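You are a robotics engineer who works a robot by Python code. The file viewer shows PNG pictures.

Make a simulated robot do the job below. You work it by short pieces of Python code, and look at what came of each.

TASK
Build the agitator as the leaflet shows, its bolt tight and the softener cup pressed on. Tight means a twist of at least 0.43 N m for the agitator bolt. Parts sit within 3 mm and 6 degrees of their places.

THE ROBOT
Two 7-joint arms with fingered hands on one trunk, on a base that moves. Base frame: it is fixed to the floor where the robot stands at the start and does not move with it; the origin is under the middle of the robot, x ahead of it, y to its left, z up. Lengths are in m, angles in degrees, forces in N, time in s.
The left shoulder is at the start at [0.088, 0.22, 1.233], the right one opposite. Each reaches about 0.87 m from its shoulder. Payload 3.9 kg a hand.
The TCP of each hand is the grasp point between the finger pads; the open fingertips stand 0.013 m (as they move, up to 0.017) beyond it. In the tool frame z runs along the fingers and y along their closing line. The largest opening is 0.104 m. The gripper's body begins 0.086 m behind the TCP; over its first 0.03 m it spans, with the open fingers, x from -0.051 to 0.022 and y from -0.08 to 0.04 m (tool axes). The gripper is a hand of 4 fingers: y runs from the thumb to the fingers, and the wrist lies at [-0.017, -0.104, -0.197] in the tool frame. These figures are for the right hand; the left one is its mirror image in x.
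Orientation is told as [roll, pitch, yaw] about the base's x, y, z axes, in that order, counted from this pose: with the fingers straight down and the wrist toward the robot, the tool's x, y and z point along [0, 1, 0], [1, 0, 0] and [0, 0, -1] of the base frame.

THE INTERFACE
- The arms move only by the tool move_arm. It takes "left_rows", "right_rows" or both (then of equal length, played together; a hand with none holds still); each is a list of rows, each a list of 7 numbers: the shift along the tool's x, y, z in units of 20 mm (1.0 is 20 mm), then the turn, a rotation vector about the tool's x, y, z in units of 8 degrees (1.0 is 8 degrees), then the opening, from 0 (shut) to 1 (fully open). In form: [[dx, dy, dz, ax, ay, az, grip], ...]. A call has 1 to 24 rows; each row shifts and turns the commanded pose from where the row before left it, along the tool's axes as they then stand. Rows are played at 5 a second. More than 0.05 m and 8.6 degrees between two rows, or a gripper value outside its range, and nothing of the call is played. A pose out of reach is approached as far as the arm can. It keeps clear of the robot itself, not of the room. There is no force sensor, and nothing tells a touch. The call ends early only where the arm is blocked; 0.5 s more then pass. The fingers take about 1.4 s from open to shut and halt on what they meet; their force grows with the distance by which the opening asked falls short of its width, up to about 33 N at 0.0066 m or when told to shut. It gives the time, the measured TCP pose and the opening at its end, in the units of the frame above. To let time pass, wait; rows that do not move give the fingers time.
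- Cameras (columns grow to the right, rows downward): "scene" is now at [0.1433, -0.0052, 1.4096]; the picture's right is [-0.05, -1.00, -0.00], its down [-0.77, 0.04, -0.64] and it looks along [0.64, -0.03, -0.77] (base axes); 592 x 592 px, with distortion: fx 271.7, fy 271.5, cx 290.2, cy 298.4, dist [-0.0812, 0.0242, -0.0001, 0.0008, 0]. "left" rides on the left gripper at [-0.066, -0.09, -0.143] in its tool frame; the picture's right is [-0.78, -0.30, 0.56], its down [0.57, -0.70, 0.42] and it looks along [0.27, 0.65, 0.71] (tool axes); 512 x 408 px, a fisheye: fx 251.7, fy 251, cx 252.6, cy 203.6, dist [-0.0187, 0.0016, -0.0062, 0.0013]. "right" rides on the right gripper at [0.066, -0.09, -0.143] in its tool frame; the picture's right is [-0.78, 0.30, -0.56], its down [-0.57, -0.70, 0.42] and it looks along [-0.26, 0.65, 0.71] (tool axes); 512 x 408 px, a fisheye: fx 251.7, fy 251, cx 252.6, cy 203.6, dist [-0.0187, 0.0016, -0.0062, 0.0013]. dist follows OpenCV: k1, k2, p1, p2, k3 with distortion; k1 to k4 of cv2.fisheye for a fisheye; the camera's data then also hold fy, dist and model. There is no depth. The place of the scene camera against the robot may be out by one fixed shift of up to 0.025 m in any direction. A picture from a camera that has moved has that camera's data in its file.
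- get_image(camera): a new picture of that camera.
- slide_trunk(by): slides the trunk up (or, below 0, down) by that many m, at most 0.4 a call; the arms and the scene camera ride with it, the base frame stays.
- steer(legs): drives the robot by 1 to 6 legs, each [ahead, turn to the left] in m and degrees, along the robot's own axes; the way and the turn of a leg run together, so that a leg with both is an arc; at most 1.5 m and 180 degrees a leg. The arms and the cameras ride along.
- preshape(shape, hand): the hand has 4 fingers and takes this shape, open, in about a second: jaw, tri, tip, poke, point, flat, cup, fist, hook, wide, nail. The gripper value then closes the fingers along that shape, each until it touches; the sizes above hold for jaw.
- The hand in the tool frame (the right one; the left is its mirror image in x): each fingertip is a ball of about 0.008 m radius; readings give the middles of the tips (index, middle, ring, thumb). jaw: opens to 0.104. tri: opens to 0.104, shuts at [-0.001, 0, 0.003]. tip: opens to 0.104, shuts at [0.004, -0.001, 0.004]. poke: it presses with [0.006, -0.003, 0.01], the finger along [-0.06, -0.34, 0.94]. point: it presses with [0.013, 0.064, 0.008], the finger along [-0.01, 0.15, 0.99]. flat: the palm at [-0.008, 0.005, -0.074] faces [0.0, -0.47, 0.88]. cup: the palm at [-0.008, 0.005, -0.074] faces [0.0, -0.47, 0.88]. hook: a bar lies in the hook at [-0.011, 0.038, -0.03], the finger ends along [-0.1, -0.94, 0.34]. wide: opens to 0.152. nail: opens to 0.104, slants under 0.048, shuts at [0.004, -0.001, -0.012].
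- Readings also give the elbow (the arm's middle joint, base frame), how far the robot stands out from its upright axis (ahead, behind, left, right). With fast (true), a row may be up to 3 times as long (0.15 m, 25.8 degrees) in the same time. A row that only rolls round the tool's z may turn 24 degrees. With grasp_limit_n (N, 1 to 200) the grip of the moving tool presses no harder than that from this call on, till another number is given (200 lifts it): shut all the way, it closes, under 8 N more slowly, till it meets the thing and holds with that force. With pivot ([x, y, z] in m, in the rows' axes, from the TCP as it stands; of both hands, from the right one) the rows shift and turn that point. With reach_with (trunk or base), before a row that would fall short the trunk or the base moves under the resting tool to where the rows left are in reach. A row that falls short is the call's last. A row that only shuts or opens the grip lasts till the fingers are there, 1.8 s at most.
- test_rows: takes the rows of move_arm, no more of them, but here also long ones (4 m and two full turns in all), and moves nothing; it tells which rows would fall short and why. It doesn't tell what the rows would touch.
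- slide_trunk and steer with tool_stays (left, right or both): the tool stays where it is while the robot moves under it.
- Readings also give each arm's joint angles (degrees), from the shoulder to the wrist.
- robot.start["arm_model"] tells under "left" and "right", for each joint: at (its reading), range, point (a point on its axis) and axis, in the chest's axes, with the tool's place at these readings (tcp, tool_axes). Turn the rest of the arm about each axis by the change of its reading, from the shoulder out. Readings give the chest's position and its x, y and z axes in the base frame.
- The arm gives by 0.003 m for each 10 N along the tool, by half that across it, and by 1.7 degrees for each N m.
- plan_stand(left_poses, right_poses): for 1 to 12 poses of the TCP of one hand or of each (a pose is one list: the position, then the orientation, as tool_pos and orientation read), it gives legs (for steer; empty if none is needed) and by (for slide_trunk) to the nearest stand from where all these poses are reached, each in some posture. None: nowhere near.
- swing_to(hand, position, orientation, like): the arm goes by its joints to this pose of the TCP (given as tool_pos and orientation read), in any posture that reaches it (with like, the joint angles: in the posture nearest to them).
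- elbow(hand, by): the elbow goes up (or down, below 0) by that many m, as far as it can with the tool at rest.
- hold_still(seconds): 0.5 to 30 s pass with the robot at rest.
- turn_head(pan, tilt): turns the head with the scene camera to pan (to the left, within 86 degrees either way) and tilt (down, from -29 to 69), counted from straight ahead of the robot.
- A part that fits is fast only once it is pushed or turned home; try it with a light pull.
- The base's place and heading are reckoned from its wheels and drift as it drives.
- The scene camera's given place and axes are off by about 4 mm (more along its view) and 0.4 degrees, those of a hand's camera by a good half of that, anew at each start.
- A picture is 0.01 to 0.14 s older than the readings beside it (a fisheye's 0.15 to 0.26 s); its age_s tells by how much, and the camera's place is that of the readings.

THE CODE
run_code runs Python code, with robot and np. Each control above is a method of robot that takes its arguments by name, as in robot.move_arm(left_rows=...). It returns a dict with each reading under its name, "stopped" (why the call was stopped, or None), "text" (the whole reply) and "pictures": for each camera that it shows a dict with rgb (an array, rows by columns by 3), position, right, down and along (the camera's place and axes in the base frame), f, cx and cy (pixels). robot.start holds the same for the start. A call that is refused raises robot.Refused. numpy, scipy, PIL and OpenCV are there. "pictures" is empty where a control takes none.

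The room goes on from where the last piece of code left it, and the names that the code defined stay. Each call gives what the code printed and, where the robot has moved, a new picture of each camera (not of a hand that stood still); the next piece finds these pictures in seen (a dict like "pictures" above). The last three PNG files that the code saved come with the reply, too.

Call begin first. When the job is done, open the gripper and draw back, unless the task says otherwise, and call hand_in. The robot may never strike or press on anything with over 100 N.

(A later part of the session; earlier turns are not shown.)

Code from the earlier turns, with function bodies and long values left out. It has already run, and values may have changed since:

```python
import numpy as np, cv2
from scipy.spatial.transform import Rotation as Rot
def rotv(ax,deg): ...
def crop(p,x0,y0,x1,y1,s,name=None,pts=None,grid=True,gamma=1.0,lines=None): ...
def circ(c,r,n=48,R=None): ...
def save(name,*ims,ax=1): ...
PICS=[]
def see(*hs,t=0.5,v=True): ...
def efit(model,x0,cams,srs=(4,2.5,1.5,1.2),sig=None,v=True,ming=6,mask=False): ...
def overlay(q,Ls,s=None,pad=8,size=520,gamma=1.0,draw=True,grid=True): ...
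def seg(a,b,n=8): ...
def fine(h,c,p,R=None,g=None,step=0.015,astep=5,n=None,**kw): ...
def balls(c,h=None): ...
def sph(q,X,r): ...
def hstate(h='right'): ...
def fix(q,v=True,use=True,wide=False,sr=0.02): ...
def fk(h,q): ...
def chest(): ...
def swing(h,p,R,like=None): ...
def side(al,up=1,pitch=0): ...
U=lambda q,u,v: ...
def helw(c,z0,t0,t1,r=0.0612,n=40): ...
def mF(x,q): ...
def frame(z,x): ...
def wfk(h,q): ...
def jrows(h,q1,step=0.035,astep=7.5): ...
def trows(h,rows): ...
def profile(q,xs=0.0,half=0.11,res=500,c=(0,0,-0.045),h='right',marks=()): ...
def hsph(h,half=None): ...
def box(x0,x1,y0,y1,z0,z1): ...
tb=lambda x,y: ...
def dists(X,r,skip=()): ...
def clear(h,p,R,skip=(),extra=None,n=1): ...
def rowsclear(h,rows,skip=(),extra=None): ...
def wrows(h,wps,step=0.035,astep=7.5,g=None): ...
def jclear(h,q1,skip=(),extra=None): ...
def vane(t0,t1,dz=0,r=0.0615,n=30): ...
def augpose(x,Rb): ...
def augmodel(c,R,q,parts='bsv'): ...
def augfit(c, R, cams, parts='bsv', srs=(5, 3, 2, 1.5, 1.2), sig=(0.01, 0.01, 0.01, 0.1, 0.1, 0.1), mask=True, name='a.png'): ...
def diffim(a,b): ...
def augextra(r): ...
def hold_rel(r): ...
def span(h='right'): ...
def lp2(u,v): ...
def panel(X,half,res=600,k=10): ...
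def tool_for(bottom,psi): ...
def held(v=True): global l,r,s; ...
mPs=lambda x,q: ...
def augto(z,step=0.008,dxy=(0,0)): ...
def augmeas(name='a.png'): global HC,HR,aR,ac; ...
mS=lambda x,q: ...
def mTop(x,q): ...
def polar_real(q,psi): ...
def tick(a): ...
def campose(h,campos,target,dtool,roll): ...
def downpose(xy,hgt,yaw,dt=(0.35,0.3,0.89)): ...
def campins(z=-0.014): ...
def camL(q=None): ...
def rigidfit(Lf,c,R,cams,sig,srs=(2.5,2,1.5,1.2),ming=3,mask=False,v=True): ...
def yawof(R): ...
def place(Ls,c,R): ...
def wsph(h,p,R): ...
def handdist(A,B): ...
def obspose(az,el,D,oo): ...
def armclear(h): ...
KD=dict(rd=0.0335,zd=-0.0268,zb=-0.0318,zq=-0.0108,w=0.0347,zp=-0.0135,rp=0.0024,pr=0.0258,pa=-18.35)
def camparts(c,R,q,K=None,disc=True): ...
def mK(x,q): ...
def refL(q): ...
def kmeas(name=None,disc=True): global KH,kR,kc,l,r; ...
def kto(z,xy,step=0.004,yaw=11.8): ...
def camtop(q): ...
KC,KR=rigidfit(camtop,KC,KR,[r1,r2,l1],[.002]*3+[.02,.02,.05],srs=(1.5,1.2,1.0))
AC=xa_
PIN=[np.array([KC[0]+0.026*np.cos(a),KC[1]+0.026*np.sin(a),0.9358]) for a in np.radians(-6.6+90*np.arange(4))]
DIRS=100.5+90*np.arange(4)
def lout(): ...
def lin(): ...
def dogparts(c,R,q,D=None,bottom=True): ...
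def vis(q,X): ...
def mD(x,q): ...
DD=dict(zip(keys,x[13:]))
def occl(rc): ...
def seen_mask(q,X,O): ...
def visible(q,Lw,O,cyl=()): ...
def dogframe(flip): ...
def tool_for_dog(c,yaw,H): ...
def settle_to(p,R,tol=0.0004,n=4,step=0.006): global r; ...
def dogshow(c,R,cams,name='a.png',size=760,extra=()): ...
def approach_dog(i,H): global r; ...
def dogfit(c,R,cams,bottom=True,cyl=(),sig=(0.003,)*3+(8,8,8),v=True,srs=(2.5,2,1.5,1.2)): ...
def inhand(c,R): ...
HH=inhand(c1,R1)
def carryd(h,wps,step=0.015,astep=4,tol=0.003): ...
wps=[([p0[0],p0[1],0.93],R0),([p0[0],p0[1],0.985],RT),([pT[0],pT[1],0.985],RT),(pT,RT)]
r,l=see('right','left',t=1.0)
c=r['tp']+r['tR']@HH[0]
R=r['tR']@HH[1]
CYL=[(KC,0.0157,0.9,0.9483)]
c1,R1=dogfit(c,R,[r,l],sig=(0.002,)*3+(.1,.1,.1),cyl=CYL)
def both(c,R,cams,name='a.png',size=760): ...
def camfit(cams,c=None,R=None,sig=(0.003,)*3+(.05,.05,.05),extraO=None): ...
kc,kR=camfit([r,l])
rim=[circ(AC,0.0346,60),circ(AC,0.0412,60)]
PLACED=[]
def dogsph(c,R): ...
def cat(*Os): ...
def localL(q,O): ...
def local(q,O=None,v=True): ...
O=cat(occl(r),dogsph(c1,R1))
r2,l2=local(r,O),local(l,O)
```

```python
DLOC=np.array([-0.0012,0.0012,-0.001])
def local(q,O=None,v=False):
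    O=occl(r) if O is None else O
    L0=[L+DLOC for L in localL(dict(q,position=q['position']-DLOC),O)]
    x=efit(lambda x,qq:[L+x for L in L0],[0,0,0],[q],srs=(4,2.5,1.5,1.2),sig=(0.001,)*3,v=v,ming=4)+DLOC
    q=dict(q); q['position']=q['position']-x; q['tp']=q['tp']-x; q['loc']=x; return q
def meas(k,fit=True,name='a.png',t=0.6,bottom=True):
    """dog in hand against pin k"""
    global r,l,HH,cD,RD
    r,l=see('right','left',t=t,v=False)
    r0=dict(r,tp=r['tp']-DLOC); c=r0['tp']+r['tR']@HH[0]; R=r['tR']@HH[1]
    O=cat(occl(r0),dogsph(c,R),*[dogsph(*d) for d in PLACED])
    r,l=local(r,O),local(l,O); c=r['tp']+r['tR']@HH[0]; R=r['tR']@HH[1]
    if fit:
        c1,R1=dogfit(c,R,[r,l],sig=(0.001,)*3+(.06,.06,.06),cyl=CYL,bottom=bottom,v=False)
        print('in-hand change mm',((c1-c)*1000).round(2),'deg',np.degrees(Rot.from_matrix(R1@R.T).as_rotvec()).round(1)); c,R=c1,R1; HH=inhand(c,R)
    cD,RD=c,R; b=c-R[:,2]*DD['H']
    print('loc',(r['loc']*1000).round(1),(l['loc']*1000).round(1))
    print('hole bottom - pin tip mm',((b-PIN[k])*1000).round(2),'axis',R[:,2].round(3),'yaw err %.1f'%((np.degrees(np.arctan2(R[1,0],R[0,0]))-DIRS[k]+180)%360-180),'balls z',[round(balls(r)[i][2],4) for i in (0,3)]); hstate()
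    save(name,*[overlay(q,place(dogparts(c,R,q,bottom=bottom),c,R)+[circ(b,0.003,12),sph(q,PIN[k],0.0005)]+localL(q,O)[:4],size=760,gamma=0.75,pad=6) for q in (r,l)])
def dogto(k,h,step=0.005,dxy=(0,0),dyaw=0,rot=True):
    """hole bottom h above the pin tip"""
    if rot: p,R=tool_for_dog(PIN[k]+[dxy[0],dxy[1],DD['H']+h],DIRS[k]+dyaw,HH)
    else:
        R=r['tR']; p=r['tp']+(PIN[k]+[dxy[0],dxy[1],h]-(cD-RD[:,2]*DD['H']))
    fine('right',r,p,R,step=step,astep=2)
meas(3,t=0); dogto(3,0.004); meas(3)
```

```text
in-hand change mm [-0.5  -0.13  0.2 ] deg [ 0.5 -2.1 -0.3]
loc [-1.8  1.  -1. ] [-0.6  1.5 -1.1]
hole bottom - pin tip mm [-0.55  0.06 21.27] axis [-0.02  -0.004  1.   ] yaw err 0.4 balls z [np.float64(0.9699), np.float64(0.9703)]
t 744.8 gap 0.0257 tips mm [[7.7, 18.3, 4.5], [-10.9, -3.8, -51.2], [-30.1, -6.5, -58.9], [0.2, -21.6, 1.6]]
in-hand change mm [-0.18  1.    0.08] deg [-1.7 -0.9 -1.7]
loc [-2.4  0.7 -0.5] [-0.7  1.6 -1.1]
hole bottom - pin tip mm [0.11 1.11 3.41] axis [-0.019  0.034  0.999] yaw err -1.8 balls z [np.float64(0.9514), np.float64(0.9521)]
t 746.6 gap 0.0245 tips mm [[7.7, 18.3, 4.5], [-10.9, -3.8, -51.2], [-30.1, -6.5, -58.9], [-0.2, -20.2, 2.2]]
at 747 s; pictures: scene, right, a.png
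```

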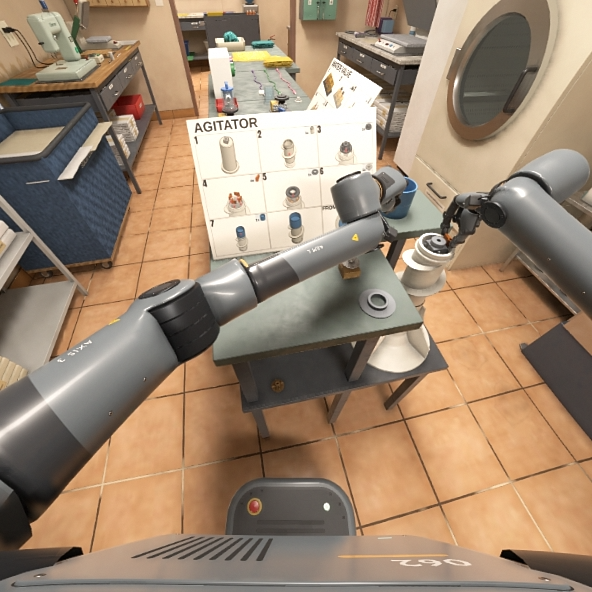

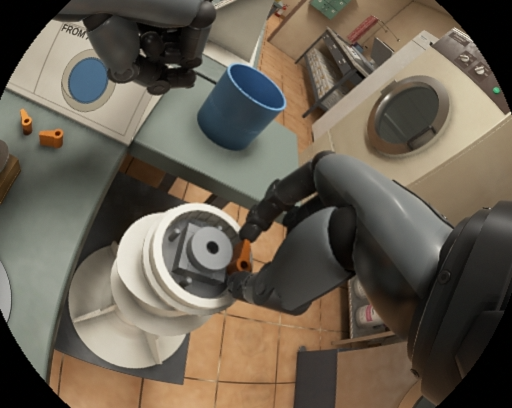

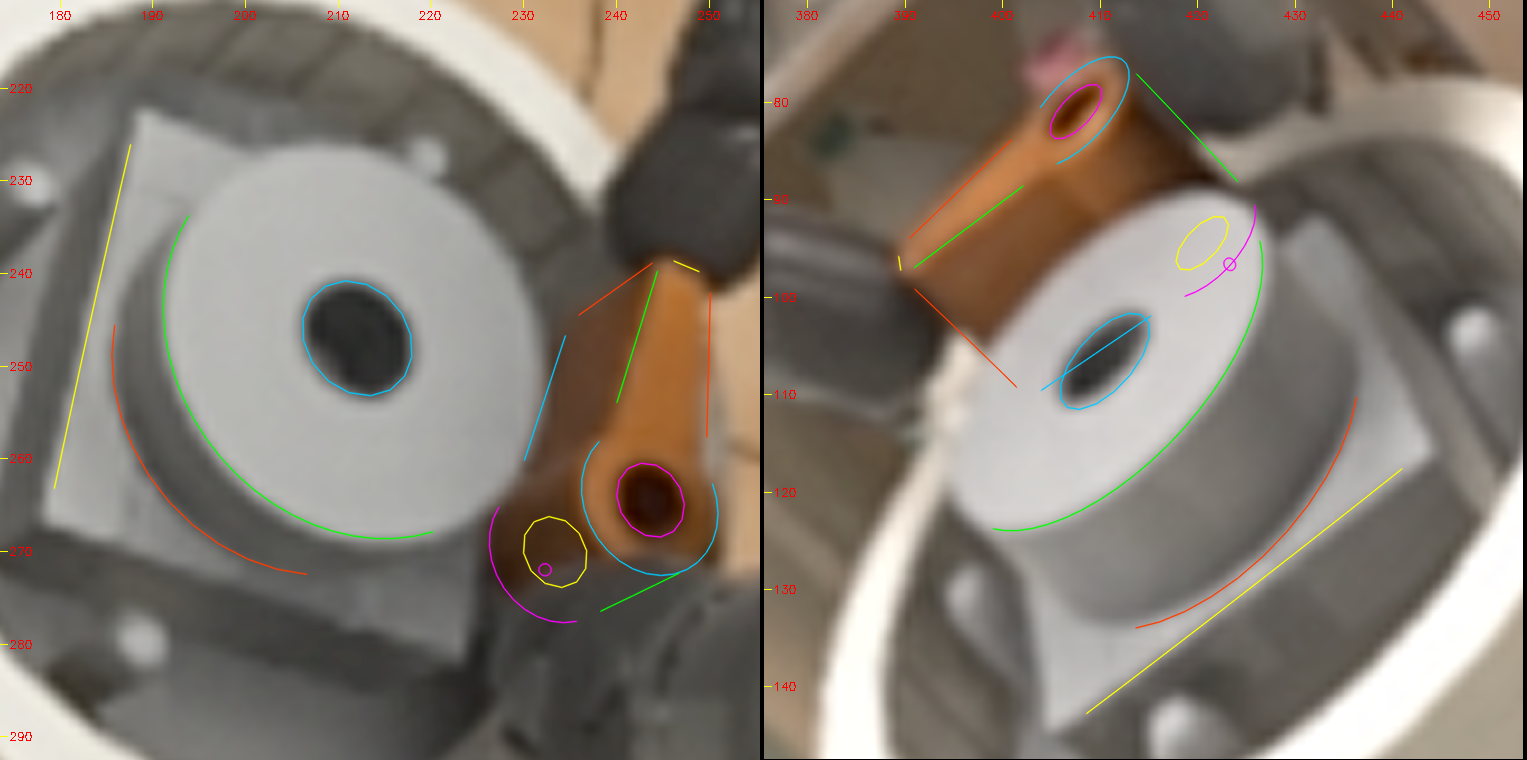

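```python
dogto(3,0.0025,step=0.003,dxy=(0,-0.0002)); meas(3)
```

```text
in-hand change mm [ 0.13 -0.4  -0.33] deg [7.1 1.5 0.9]
loc [-2.8  0.4 -0. ] [-0.7  1.4 -1.2]
hole bottom - pin tip mm [-0.52  1.02  2.38] axis [ 0.025 -0.126  0.992] yaw err 0.7 balls z [np.float64(0.9502), np.float64(0.9513)]
t 748.1 gap 0.0246 tips mm [[7.7, 18.3, 4.5], [-10.9, -3.8, -51.2], [-30.1, -6.5, -58.9], [-0.2, -20.2, 2.2]]
at 748 s; pictures: scene, a.png
```

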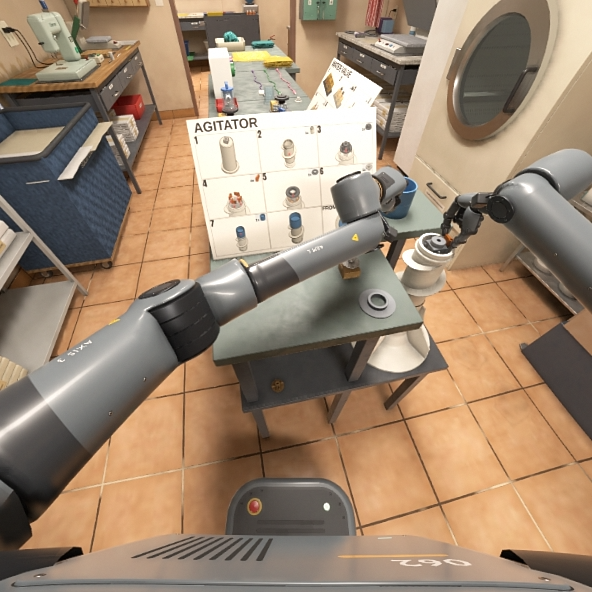

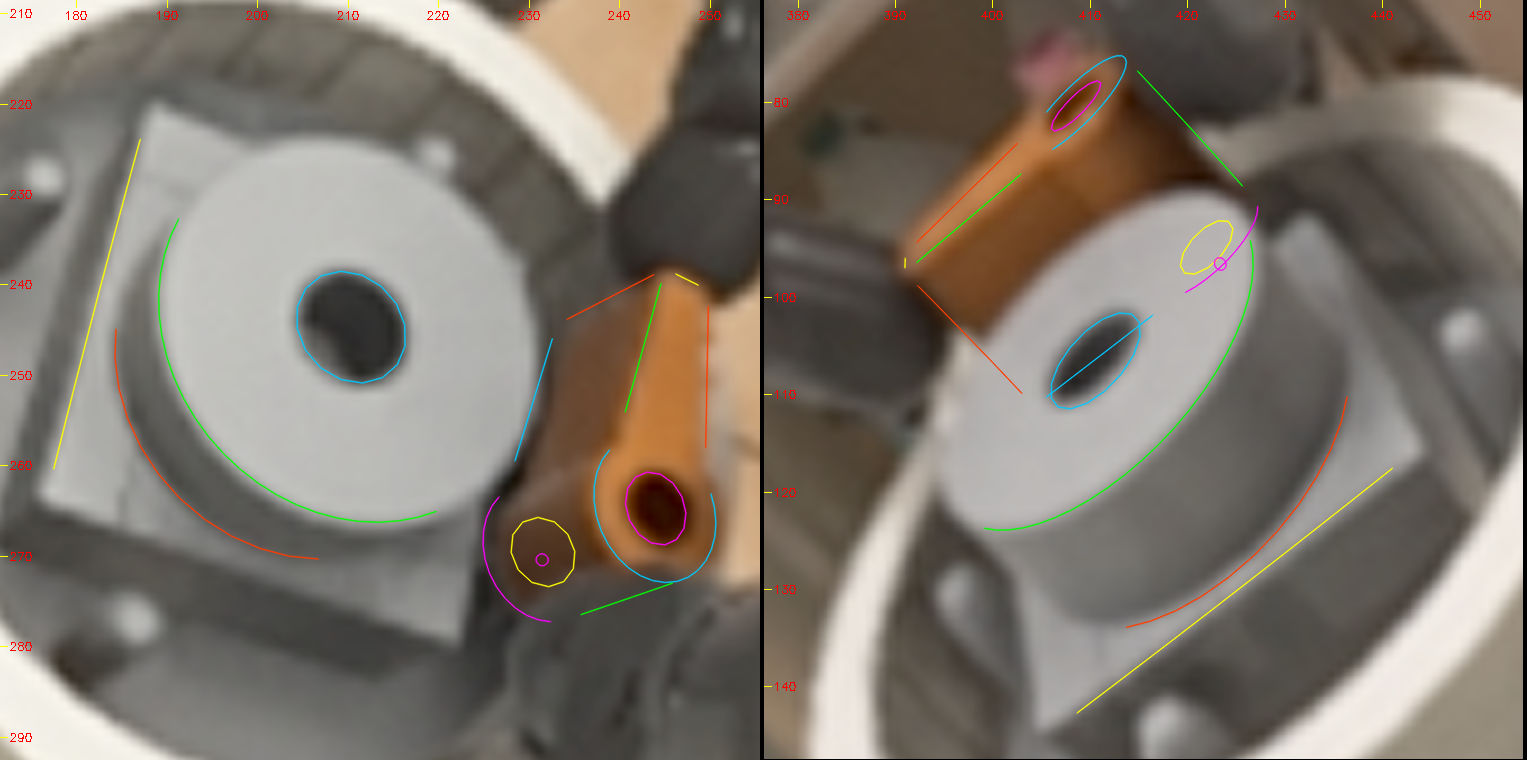

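```python
def chroma(q):
    im=q['rgb'].astype(np.float32); s=(im[...,0]-im[...,2])/(im.sum(2)+25); g=np.clip(s*600,0,255).astype(np.uint8)
    qq={k_:v_ for k_,v_ in q.items() if not k_.startswith('_')}; qq['rgb']=np.dstack([g,g,g]); return qq
print([k_ for k_ in r.keys()])
save('a.png',*[overlay(qq,place(dogparts(cD,RD,qq),cD,RD),size=500,pad=8,draw=d) for qq,d in ((chroma(r),False),(chroma(r),True),(chroma(l),False))])
save('b.png',*[crop(q,222,232,258,282,12,grid=False,gamma=0.7) for q in (PICS[251],PICS[253],PICS[255],PICS[257]) ]) if isinstance(PICS,(list,dict)) else None
print(len(PICS),[ (i,PICS[i]['cam']) for i in range(len(PICS)-10,len(PICS))])
```

```text
['position', 'right', 'down', 'along', 'f', 'cx', 'cy', 'fy', 'dist', 'model', 'age_s', 'rgb', 'cam', 'st', 'id', 'g', 'odo', 'tp', 'tR', 'dp', 'p0', 'sd', 'f32', 'loc']
261 [(251, 'right'), (252, 'left'), (253, 'right'), (254, 'left'), (255, 'right'), (256, 'left'), (257, 'right'), (258, 'left'), (259, 'right'), (260, 'left')]
at 748 s; pictures: a.png, b.png
```

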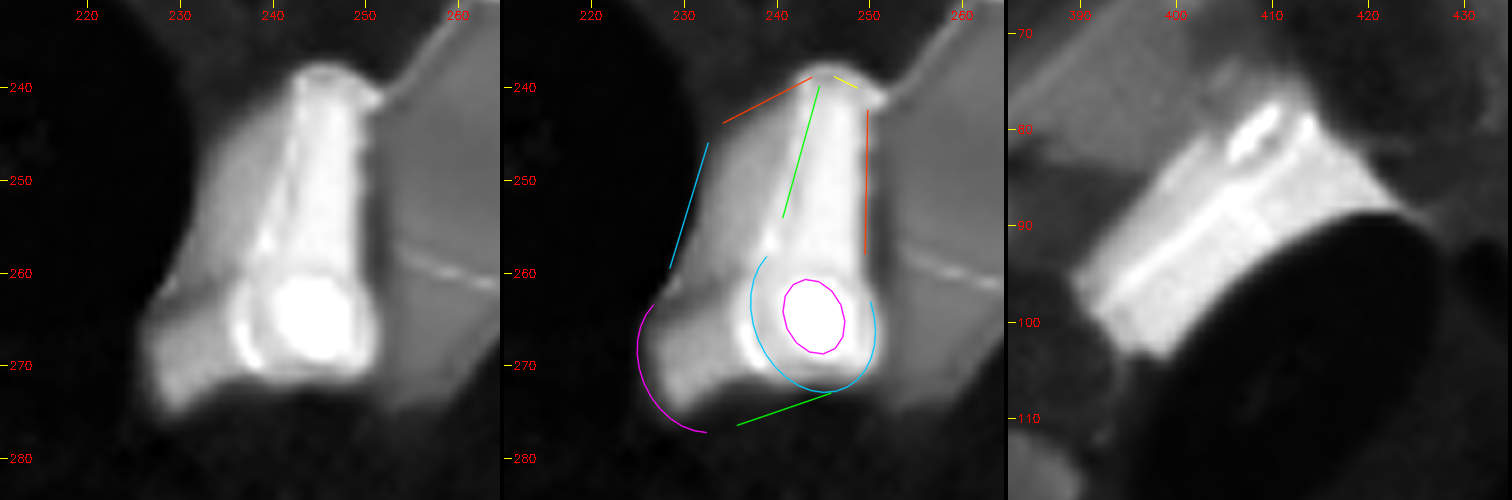

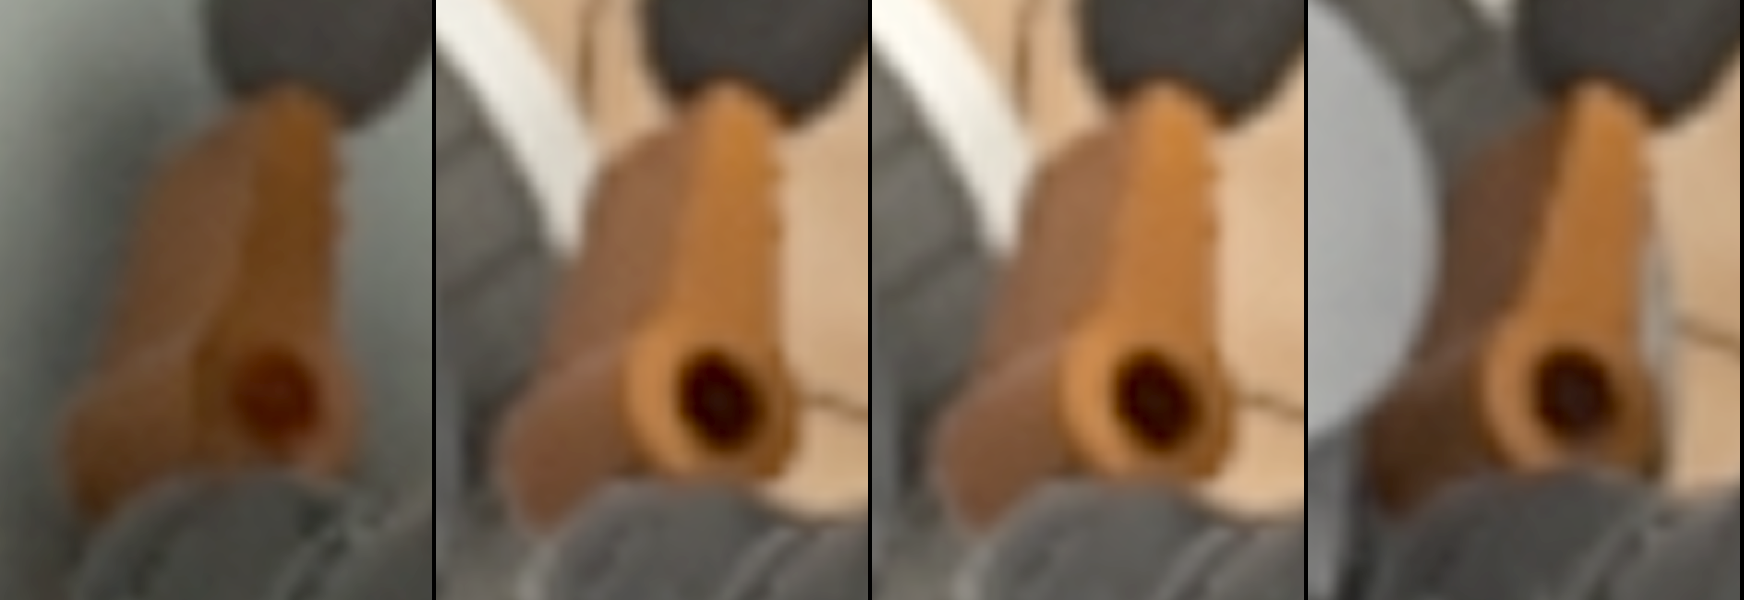

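```python
print(type(r['g']),np.shape(r['g']),np.shape(r['f32']))
def chroma(q):
    im=q['rgb'].astype(np.float32); s=(im[...,0]-im[...,2])/(im.sum(2)+25); g=np.clip(s*600,0,150).astype(np.uint8)
    qq={k_:v_ for k_,v_ in q.items() if k_ not in('f32',)}; qq['rgb']=np.dstack([g,g,g])
    if np.ndim(q.get('g'))==2: qq['g']=g
    return qq
def dogfit(c,R,cams,bottom=True,cyl=(),sig=(0.001,)*3+(.06,)*3,v=False,srs=(2,1.5,1.2,1.0),O=None):
    O=occl(r) if O is None else O; L0={}; cs=[]
    cyl=[(a,b+0.0008,z0,z1+0.0008) for a,b,z0,z1 in cyl]
    for q in cams:
        P_=place(dogparts(c,R,q,bottom=bottom),c,R); qc=chroma(q)
        L0[id(q)]=[(L-c)@R for L in visible(q,P_[:1],O,cyl)]
        L0[id(qc)]=[(L-c)@R for L in visible(q,P_[1:],O,cyl)]
        cs+=[w for w in (q,qc) if L0[id(w)]]
    return rigidfit(lambda q:L0[id(q)],c,R,cs,sig,srs=srs,v=v)
# in-hand pose from the clear view, 2 cm up
rs,ls=r,l
r,l=fix(PICS[253],False),fix(PICS[254],False)
H0=(np.array([0.003,-0.0082,0.0006]),Rot.from_matrix(np.array([[0.2278,0.9735,0.02],[0.9707,-0.2287,0.0737],[0.0763,0.0026,-0.9971]])).as_matrix())
O=occl(r); r,l=local(r,O),local(l,O)
c=r['tp']+r['tR']@H0[0]; R=r['tR']@H0[1]
c1,R1=dogfit(c,R,[r,l],cyl=CYL,v=True); H1=inhand(c1,R1); print(H1)
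r,l=rs,ls
c=r['tp']+r['tR']@H1[0]; R=r['tR']@H1[1]; print('rigid: bottom',((c-R[:,2]*DD['H']-PIN[3])*1000).round(2),R[:,2])
c1,R1=dogfit(c,R,[r,l],cyl=CYL,v=True,sig=(0.001,)*3+(.03,)*3); print(inhand(c1,R1)); print('fit: bottom',((c1-R1[:,2]*DD['H']-PIN[3])*1000).round(2),R1[:,2])
save('a.png',*[overlay(qq,place(dogparts(c1,R1,qq),c1,R1),size=390,pad=6) for qq in (r,chroma(r),l,chroma(l))])
```

```text
<class 'numpy.ndarray'> (408, 512) (408, 512, 3)
fit [ 0.5449 -0.3623  0.9722  0.0142 -0.0185  0.0086] sd*1000 [ 0.16  0.15  0.11 13.32 11.39 12.45] n 85 / 138 med 0.24
(array([ 0.0024, -0.0084,  0.0006]), array([[ 0.2366,  0.9716,  0.0052],
       [ 0.97  , -0.2365,  0.0558],
       [ 0.0554, -0.0081, -0.9984]]))
rigid: bottom [-0.24 -1.38  2.31] [ 0.0321 -0.0362  0.9988]
fit [ 0.5456 -0.363   0.9535 -0.0157  0.0037  0.0035] sd*1000 [ 0.16  0.15  0.13 15.06 18.31 13.76] n 60 / 109 med 0.22
(array([ 0.0032, -0.0085,  0.0004]), array([[ 0.2393,  0.9707,  0.0211],
       [ 0.9689, -0.2401,  0.0593],
       [ 0.0626,  0.0062, -0.998 ]]))
fit: bottom [-0.43 -0.87  2.5 ] [ 0.0359 -0.0204  0.9991]
at 748 s; pictures: a.png
```

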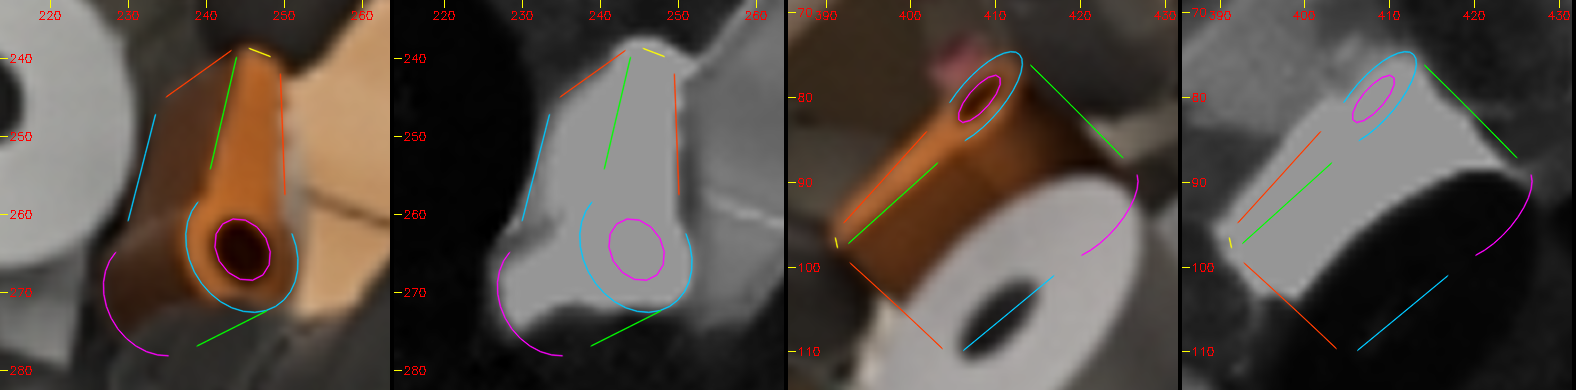

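```python
HH=inhand(c1,R1); cD,RD=c1,R1
def meas(k,fit=True,name='a.png',t=0.6,bottom=True,sr=0.03):
    global r,l,HH,cD,RD
    r,l=see('right','left',t=t,v=False)
    r0=dict(r,tp=r['tp']-DLOC); c=r0['tp']+r['tR']@HH[0]; R=r['tR']@HH[1]
    O=cat(occl(r0),dogsph(c,R),*[dogsph(*d) for d in PLACED])
    r,l=local(r,O),local(l,O); c=r['tp']+r['tR']@HH[0]; R=r['tR']@HH[1]
    print('rigid: bottom-pin',((c-R[:,2]*DD['H']-PIN[k])*1000).round(2))
    if fit:
        c1,R1=dogfit(c,R,[r,l],sig=(0.001,)*3+(sr,)*3,cyl=CYL,bottom=bottom,O=cat(occl(r),*[dogsph(*d) for d in PLACED]))
        print('in-hand change mm',((c1-c)*1000).round(2),'deg',np.degrees(Rot.from_matrix(R1@R.T).as_rotvec()).round(1)); c,R=c1,R1; HH=inhand(c,R)
    cD,RD=c,R; b=c-R[:,2]*DD['H']
    print('loc',(r['loc']*1000).round(1),(l['loc']*1000).round(1))
    print('hole bottom - pin tip mm',((b-PIN[k])*1000).round(2),'axis',R[:,2].round(3),'yaw err %.1f'%((np.degrees(np.arctan2(R[1,0],R[0,0]))-DIRS[k]+180)%360-180),'balls z',[round(float(balls(r)[i][2]),4) for i in (0,3)]); hstate()
    save(name,*[overlay(q,place(dogparts(c,R,q,bottom=bottom),c,R)+[circ(b,0.003,12),sph(q,PIN[k],0.0005),circ(KC,0.0046,16)],size=760,gamma=0.75,pad=10) for q in (r,l)])
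dogto(3,0.0022,step=0.003); meas(3)
```

```text
rigid: bottom-pin [-0.11  0.2   1.6 ]
in-hand change mm [-0.32  0.25  0.36] deg [ 0.1 -2.  -1.8]
loc [-3.1  0.5  0.2] [-0.7  1.4 -1.2]
hole bottom - pin tip mm [0.1  0.48 1.96] axis [-0.029  0.003  1.   ] yaw err -1.6 balls z [0.9501, 0.9501]
t 749.4 gap 0.0246 tips mm [[7.7, 18.3, 4.5], [-10.9, -3.8, -51.2], [-30.1, -6.5, -58.9], [-0.2, -20.2, 2.2]]
at 749 s; pictures: scene, a.png
```

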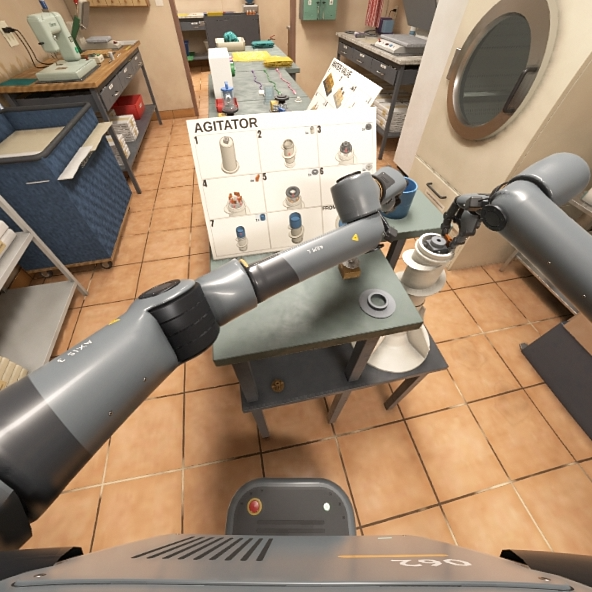

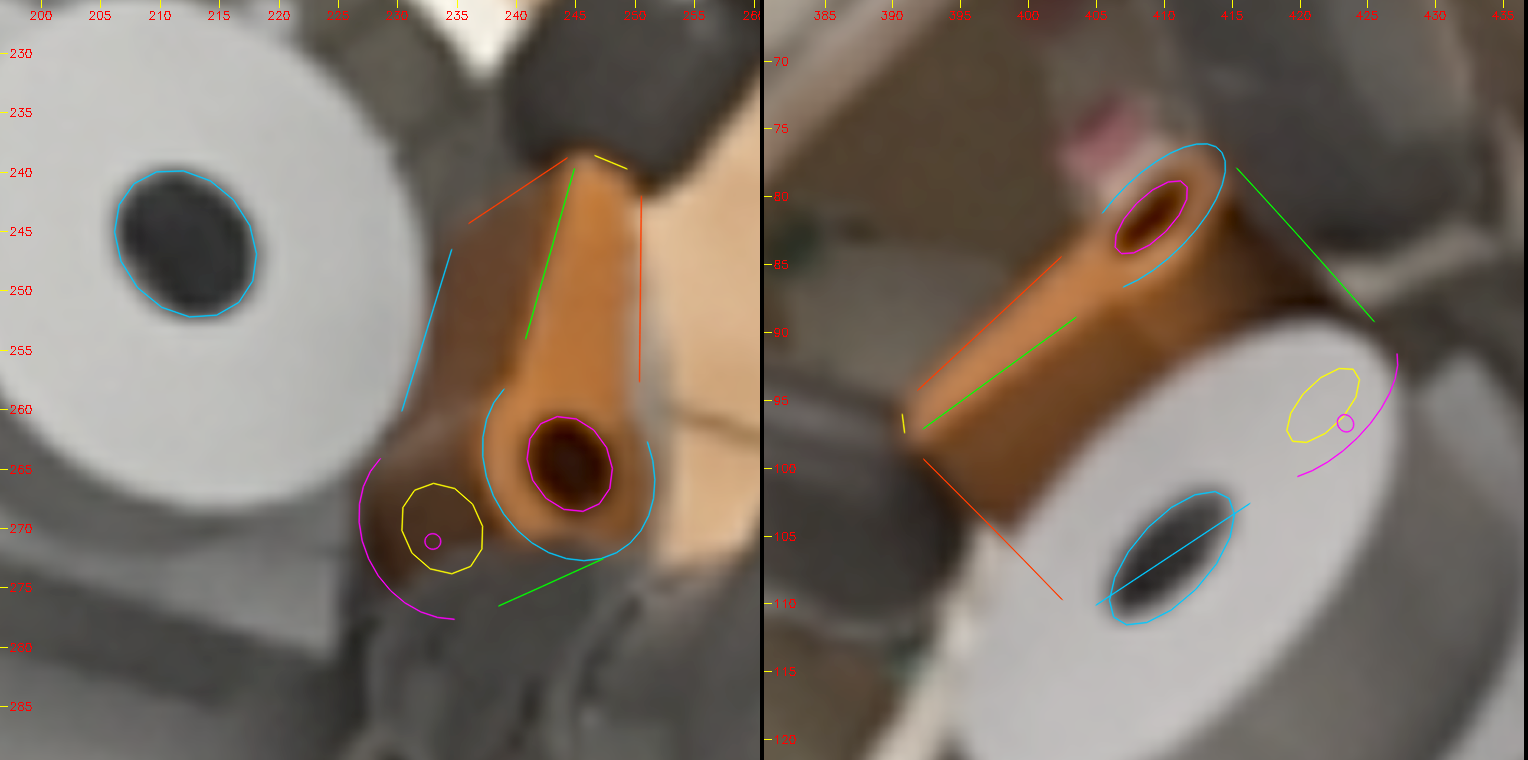

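```python
dogto(3,-0.002,step=0.0015,rot=False); meas(3)
```

```text
rigid: bottom-pin [-0.18 -0.38 -1.64]
in-hand change mm [-0.54  0.53  0.9 ] deg [-1.7 -0.7  0.3]
loc [-2.7  0.3 -0.2] [-0.7  1.6 -1. ]
hole bottom - pin tip mm [-0.53 -0.31 -0.73] axis [-0.043  0.03   0.999] yaw err -1.1 balls z [0.9465, 0.9465]
t 750.7 gap 0.0246 tips mm [[7.7, 18.3, 4.5], [-10.9, -3.8, -51.2], [-30.1, -6.5, -58.9], [-0.2, -20.2, 2.2]]
at 751 s; pictures: scene, right, a.png
```

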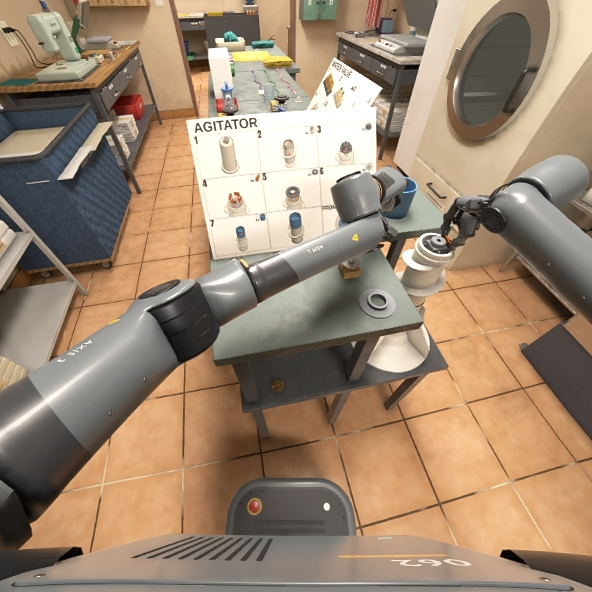

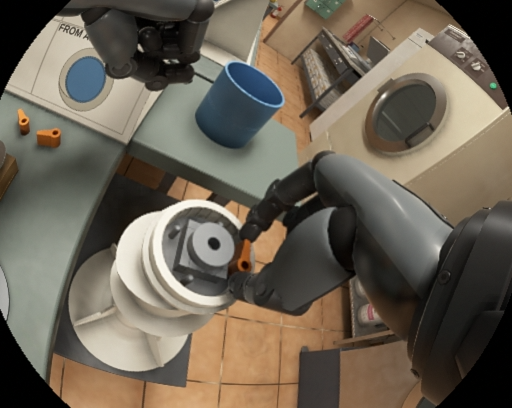

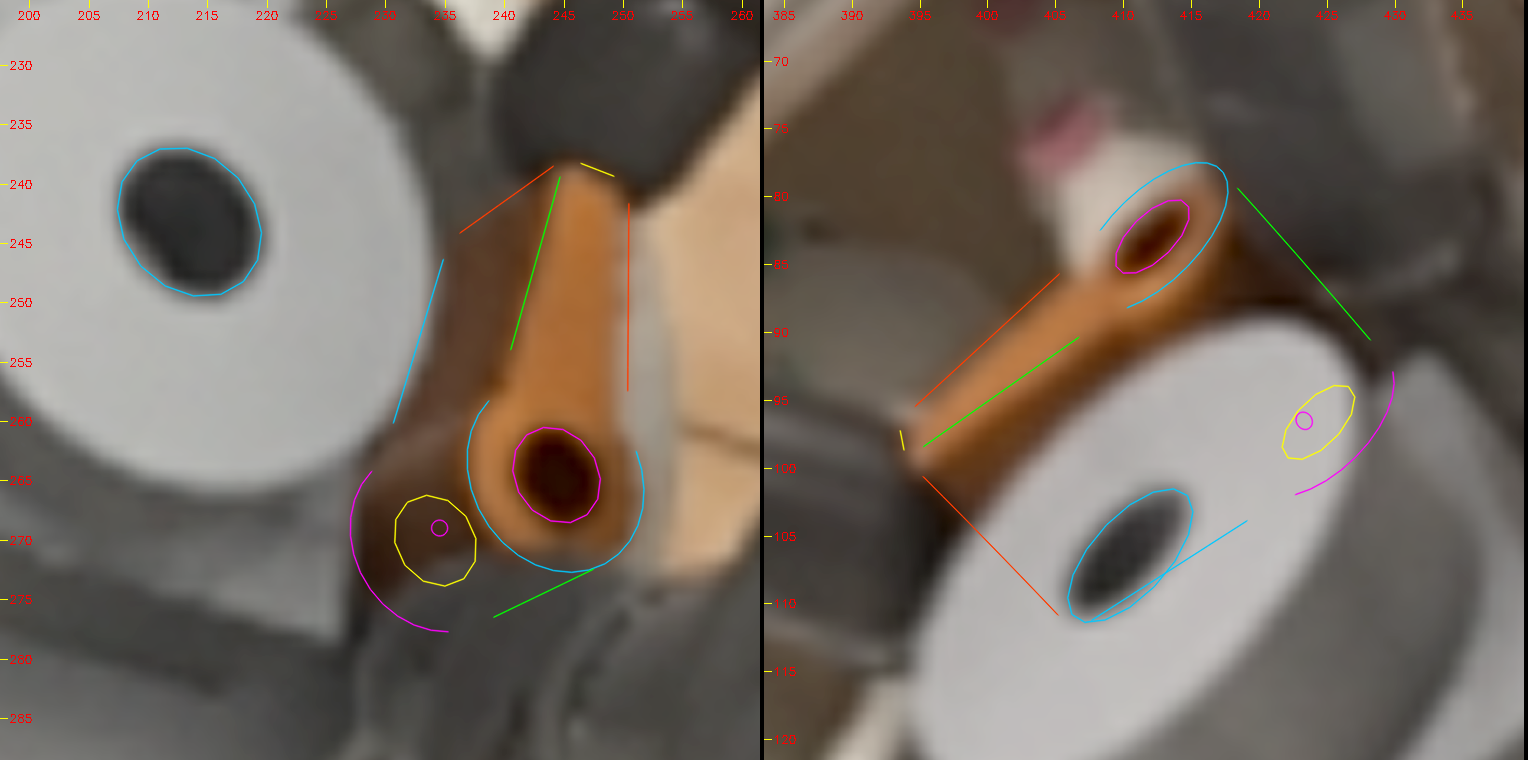

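```python
fine('right',r,r['tp']+[0.0004,0.0002,-0.003],step=0.0015); meas(3)
```

```text
rigid: bottom-pin [-0.61  0.24 -1.12]
in-hand change mm [ 0.36 -0.42 -0.15] deg [-1.2  0.1  0.8]
loc [-2.8  0.1  0.5] [-0.7  1.8 -1. ]
hole bottom - pin tip mm [-0.26 -0.49 -1.26] axis [-0.04   0.055  0.998] yaw err -0.2 balls z [0.946, 0.9462]
t 752.2 gap 0.0252 tips mm [[7.7, 18.3, 4.5], [-10.9, -3.8, -51.2], [-30.1, -6.5, -58.9], [-0.2, -20.2, 2.2]]
at 752 s; pictures: scene, a.png
```

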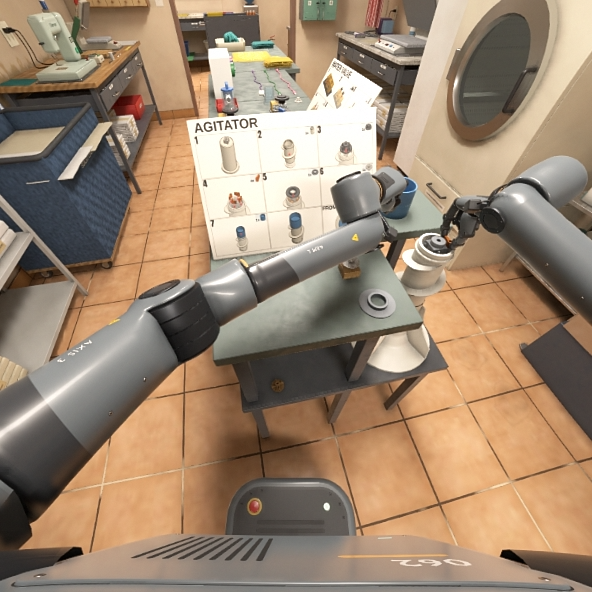

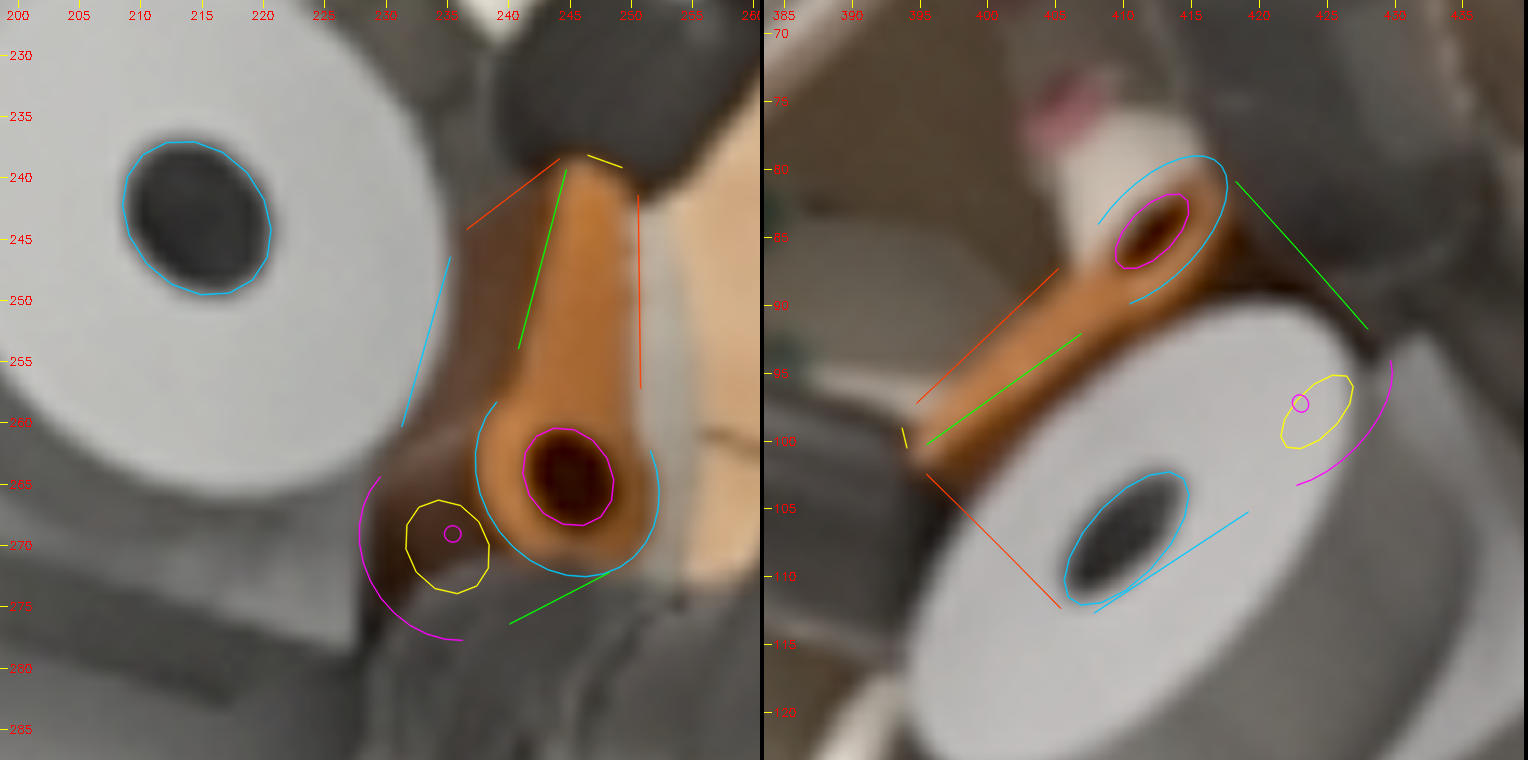

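```python
for q in PICS[-8::2]: print(q['id'],q['st']['right_tool_pos'],q['st']['right_orientation'])
B=balls(r); print(B[0],B[3],np.hypot(*(B[0]-AC)[:2]),np.hypot(*(B[3]-AC)[:2]))
s=see('scene',t=0,v=False)
save('a.png',crop(l,375,55,455,125,10,gamma=0.55),crop(r,205,215,275,305,8,gamma=0.55))
save('b.png',overlay(l,[sph(l,B[0],0.008),sph(l,B[3],0.008),circ(AC,0.0346,60),circ(AC,0.0412,60)],size=760,gamma=0.55),crop(s,420,215,475,265,14,gamma=0.6))
```

```text
259 [0.5545, -0.3656, 0.9543] [2.4, -0.7, -0.4]
261 [0.5526, -0.3636, 0.9545] [0.8, -2.4, -2.8]
263 [0.5518, -0.365, 0.9503] [1.0, -2.5, -2.6]
265 [0.5527, -0.3648, 0.9502] [0.7, -2.4, -2.5]
[ 0.5723 -0.3587  0.946 ] [ 0.5334 -0.3645  0.9462] 0.03176576053891661 0.031754992052560584
at 752 s; pictures: a.png, b.png
```

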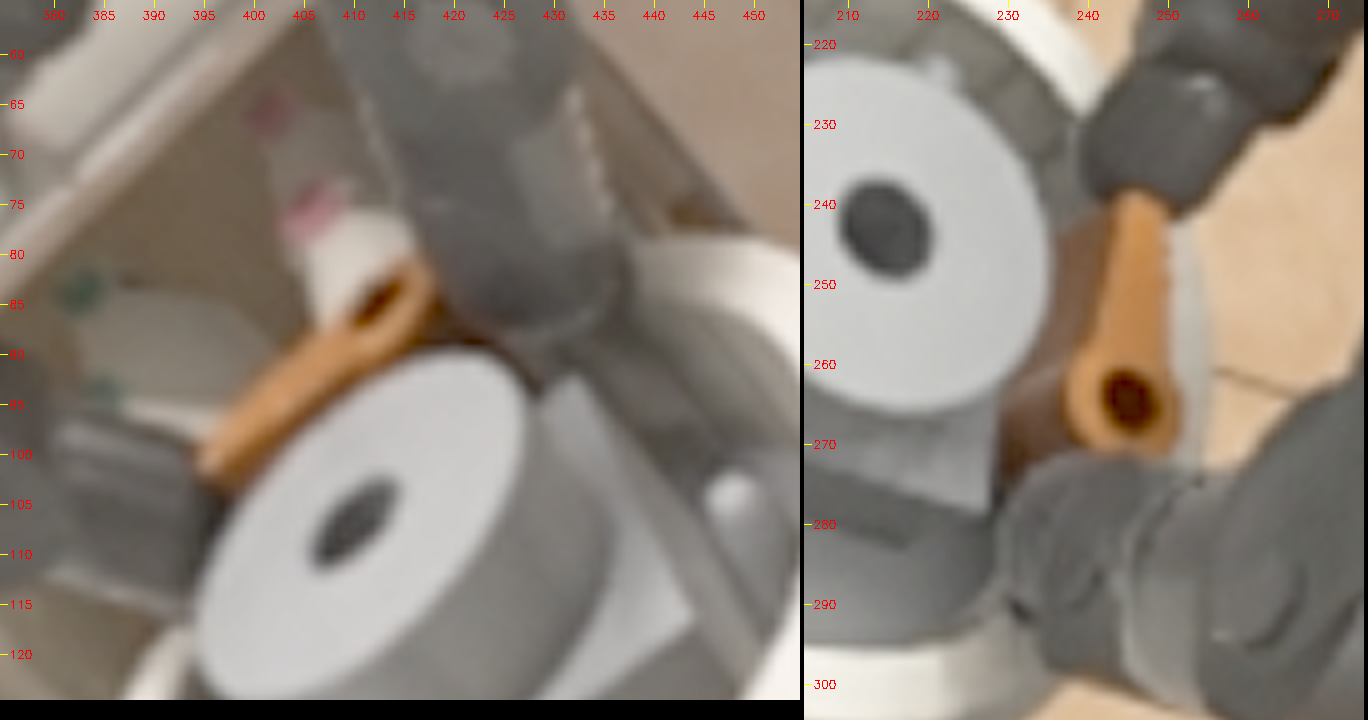

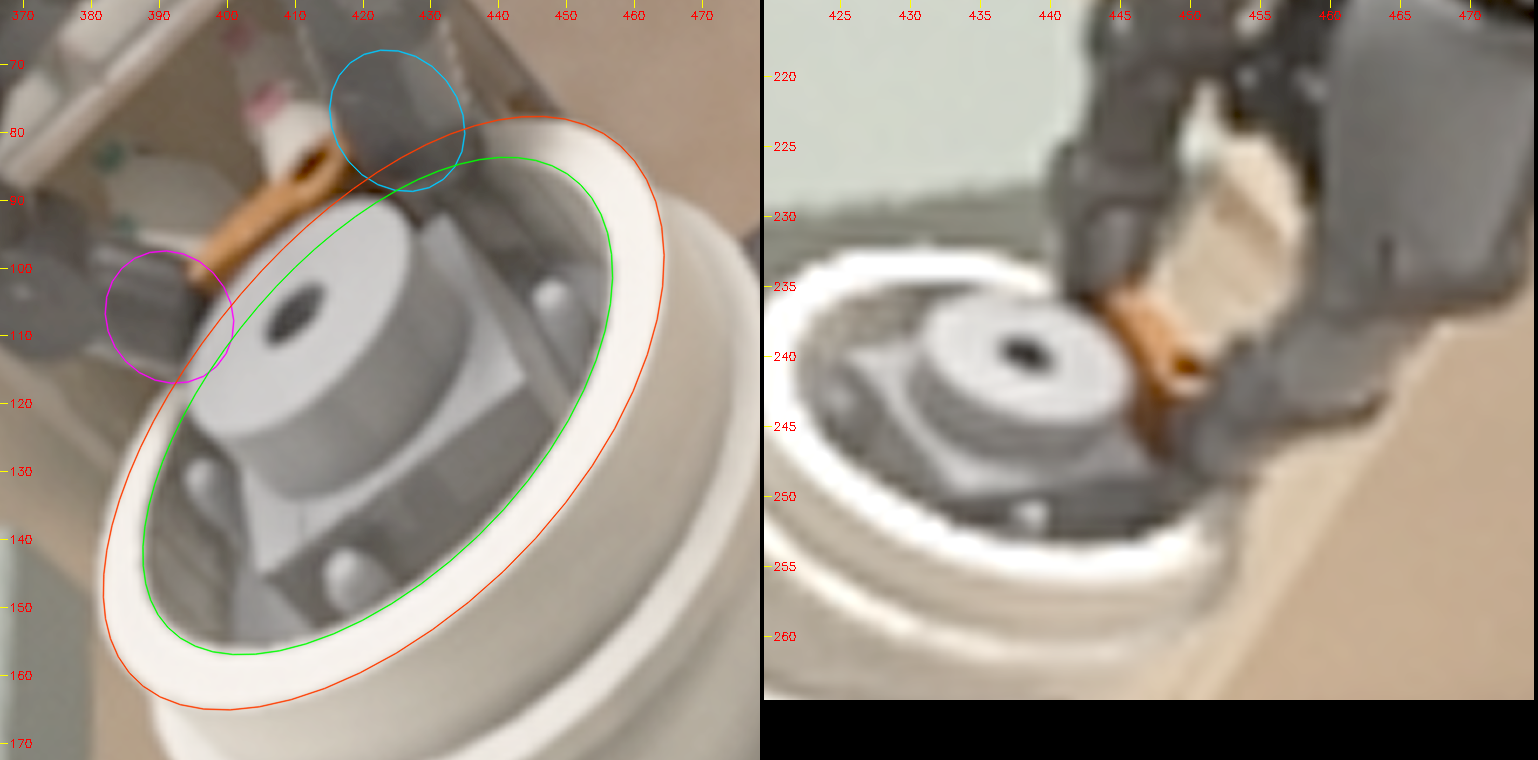

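```python
import cv2
def reg(a,b,box):
    x0,y0,x1,y1=box; A=cv2.cvtColor(a['rgb'],cv2.COLOR_RGB2GRAY).astype(np.float32); B_=cv2.cvtColor(b['rgb'],cv2.COLOR_RGB2GRAY).astype(np.float32)
    s=8; T=cv2.resize(A[y0:y1,x0:x1],None,fx=s,fy=s,interpolation=cv2.INTER_CUBIC); W=cv2.resize(B_[y0-4:y1+4,x0-4:x1+4],None,fx=s,fy=s,interpolation=cv2.INTER_CUBIC)
    m=cv2.matchTemplate(W,T,cv2.TM_CCOEFF_NORMED); _,v,_,p=cv2.minMaxLoc(m); return (p[0]/s-4,p[1]/s-4,round(v,2))
for i,j in ((259,261),(261,263),(263,265)):
    print(i,j,'hole',reg(PICS[i],PICS[j],(238,258,250,271)),'tip',reg(PICS[i],PICS[j],(241,234,250,246)),'index',reg(PICS[i],PICS[j],(245,215,270,236)),'thumb',reg(PICS[i],PICS[j],(238,275,262,296)))
save('a.png',*[crop(PICS[i],222,208,272,305,7,grid=False,gamma=0.55) for i in (257,261,263,265)])
save('b.png',*[crop(PICS[i],378,60,442,122,8,grid=False,gamma=0.5) for i in (262,264,266)])
```

```text
259 261 hole (0.0, 0.0, 1.0) tip (0.125, 0.0, 1.0) index (0.0, 0.0, 1.0) thumb (0.0, 0.0, 0.98)
261 263 hole (0.125, 0.0, 0.99) tip (0.0, 0.0, 1.0) index (0.0, 0.0, 1.0) thumb (0.0, 0.0, 0.98)
263 265 hole (0.625, -0.125, 0.99) tip (0.125, 0.0, 1.0) index (0.0, 0.0, 1.0) thumb (0.75, 0.25, 0.9)
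at 752 s; pictures: a.png, b.png
```

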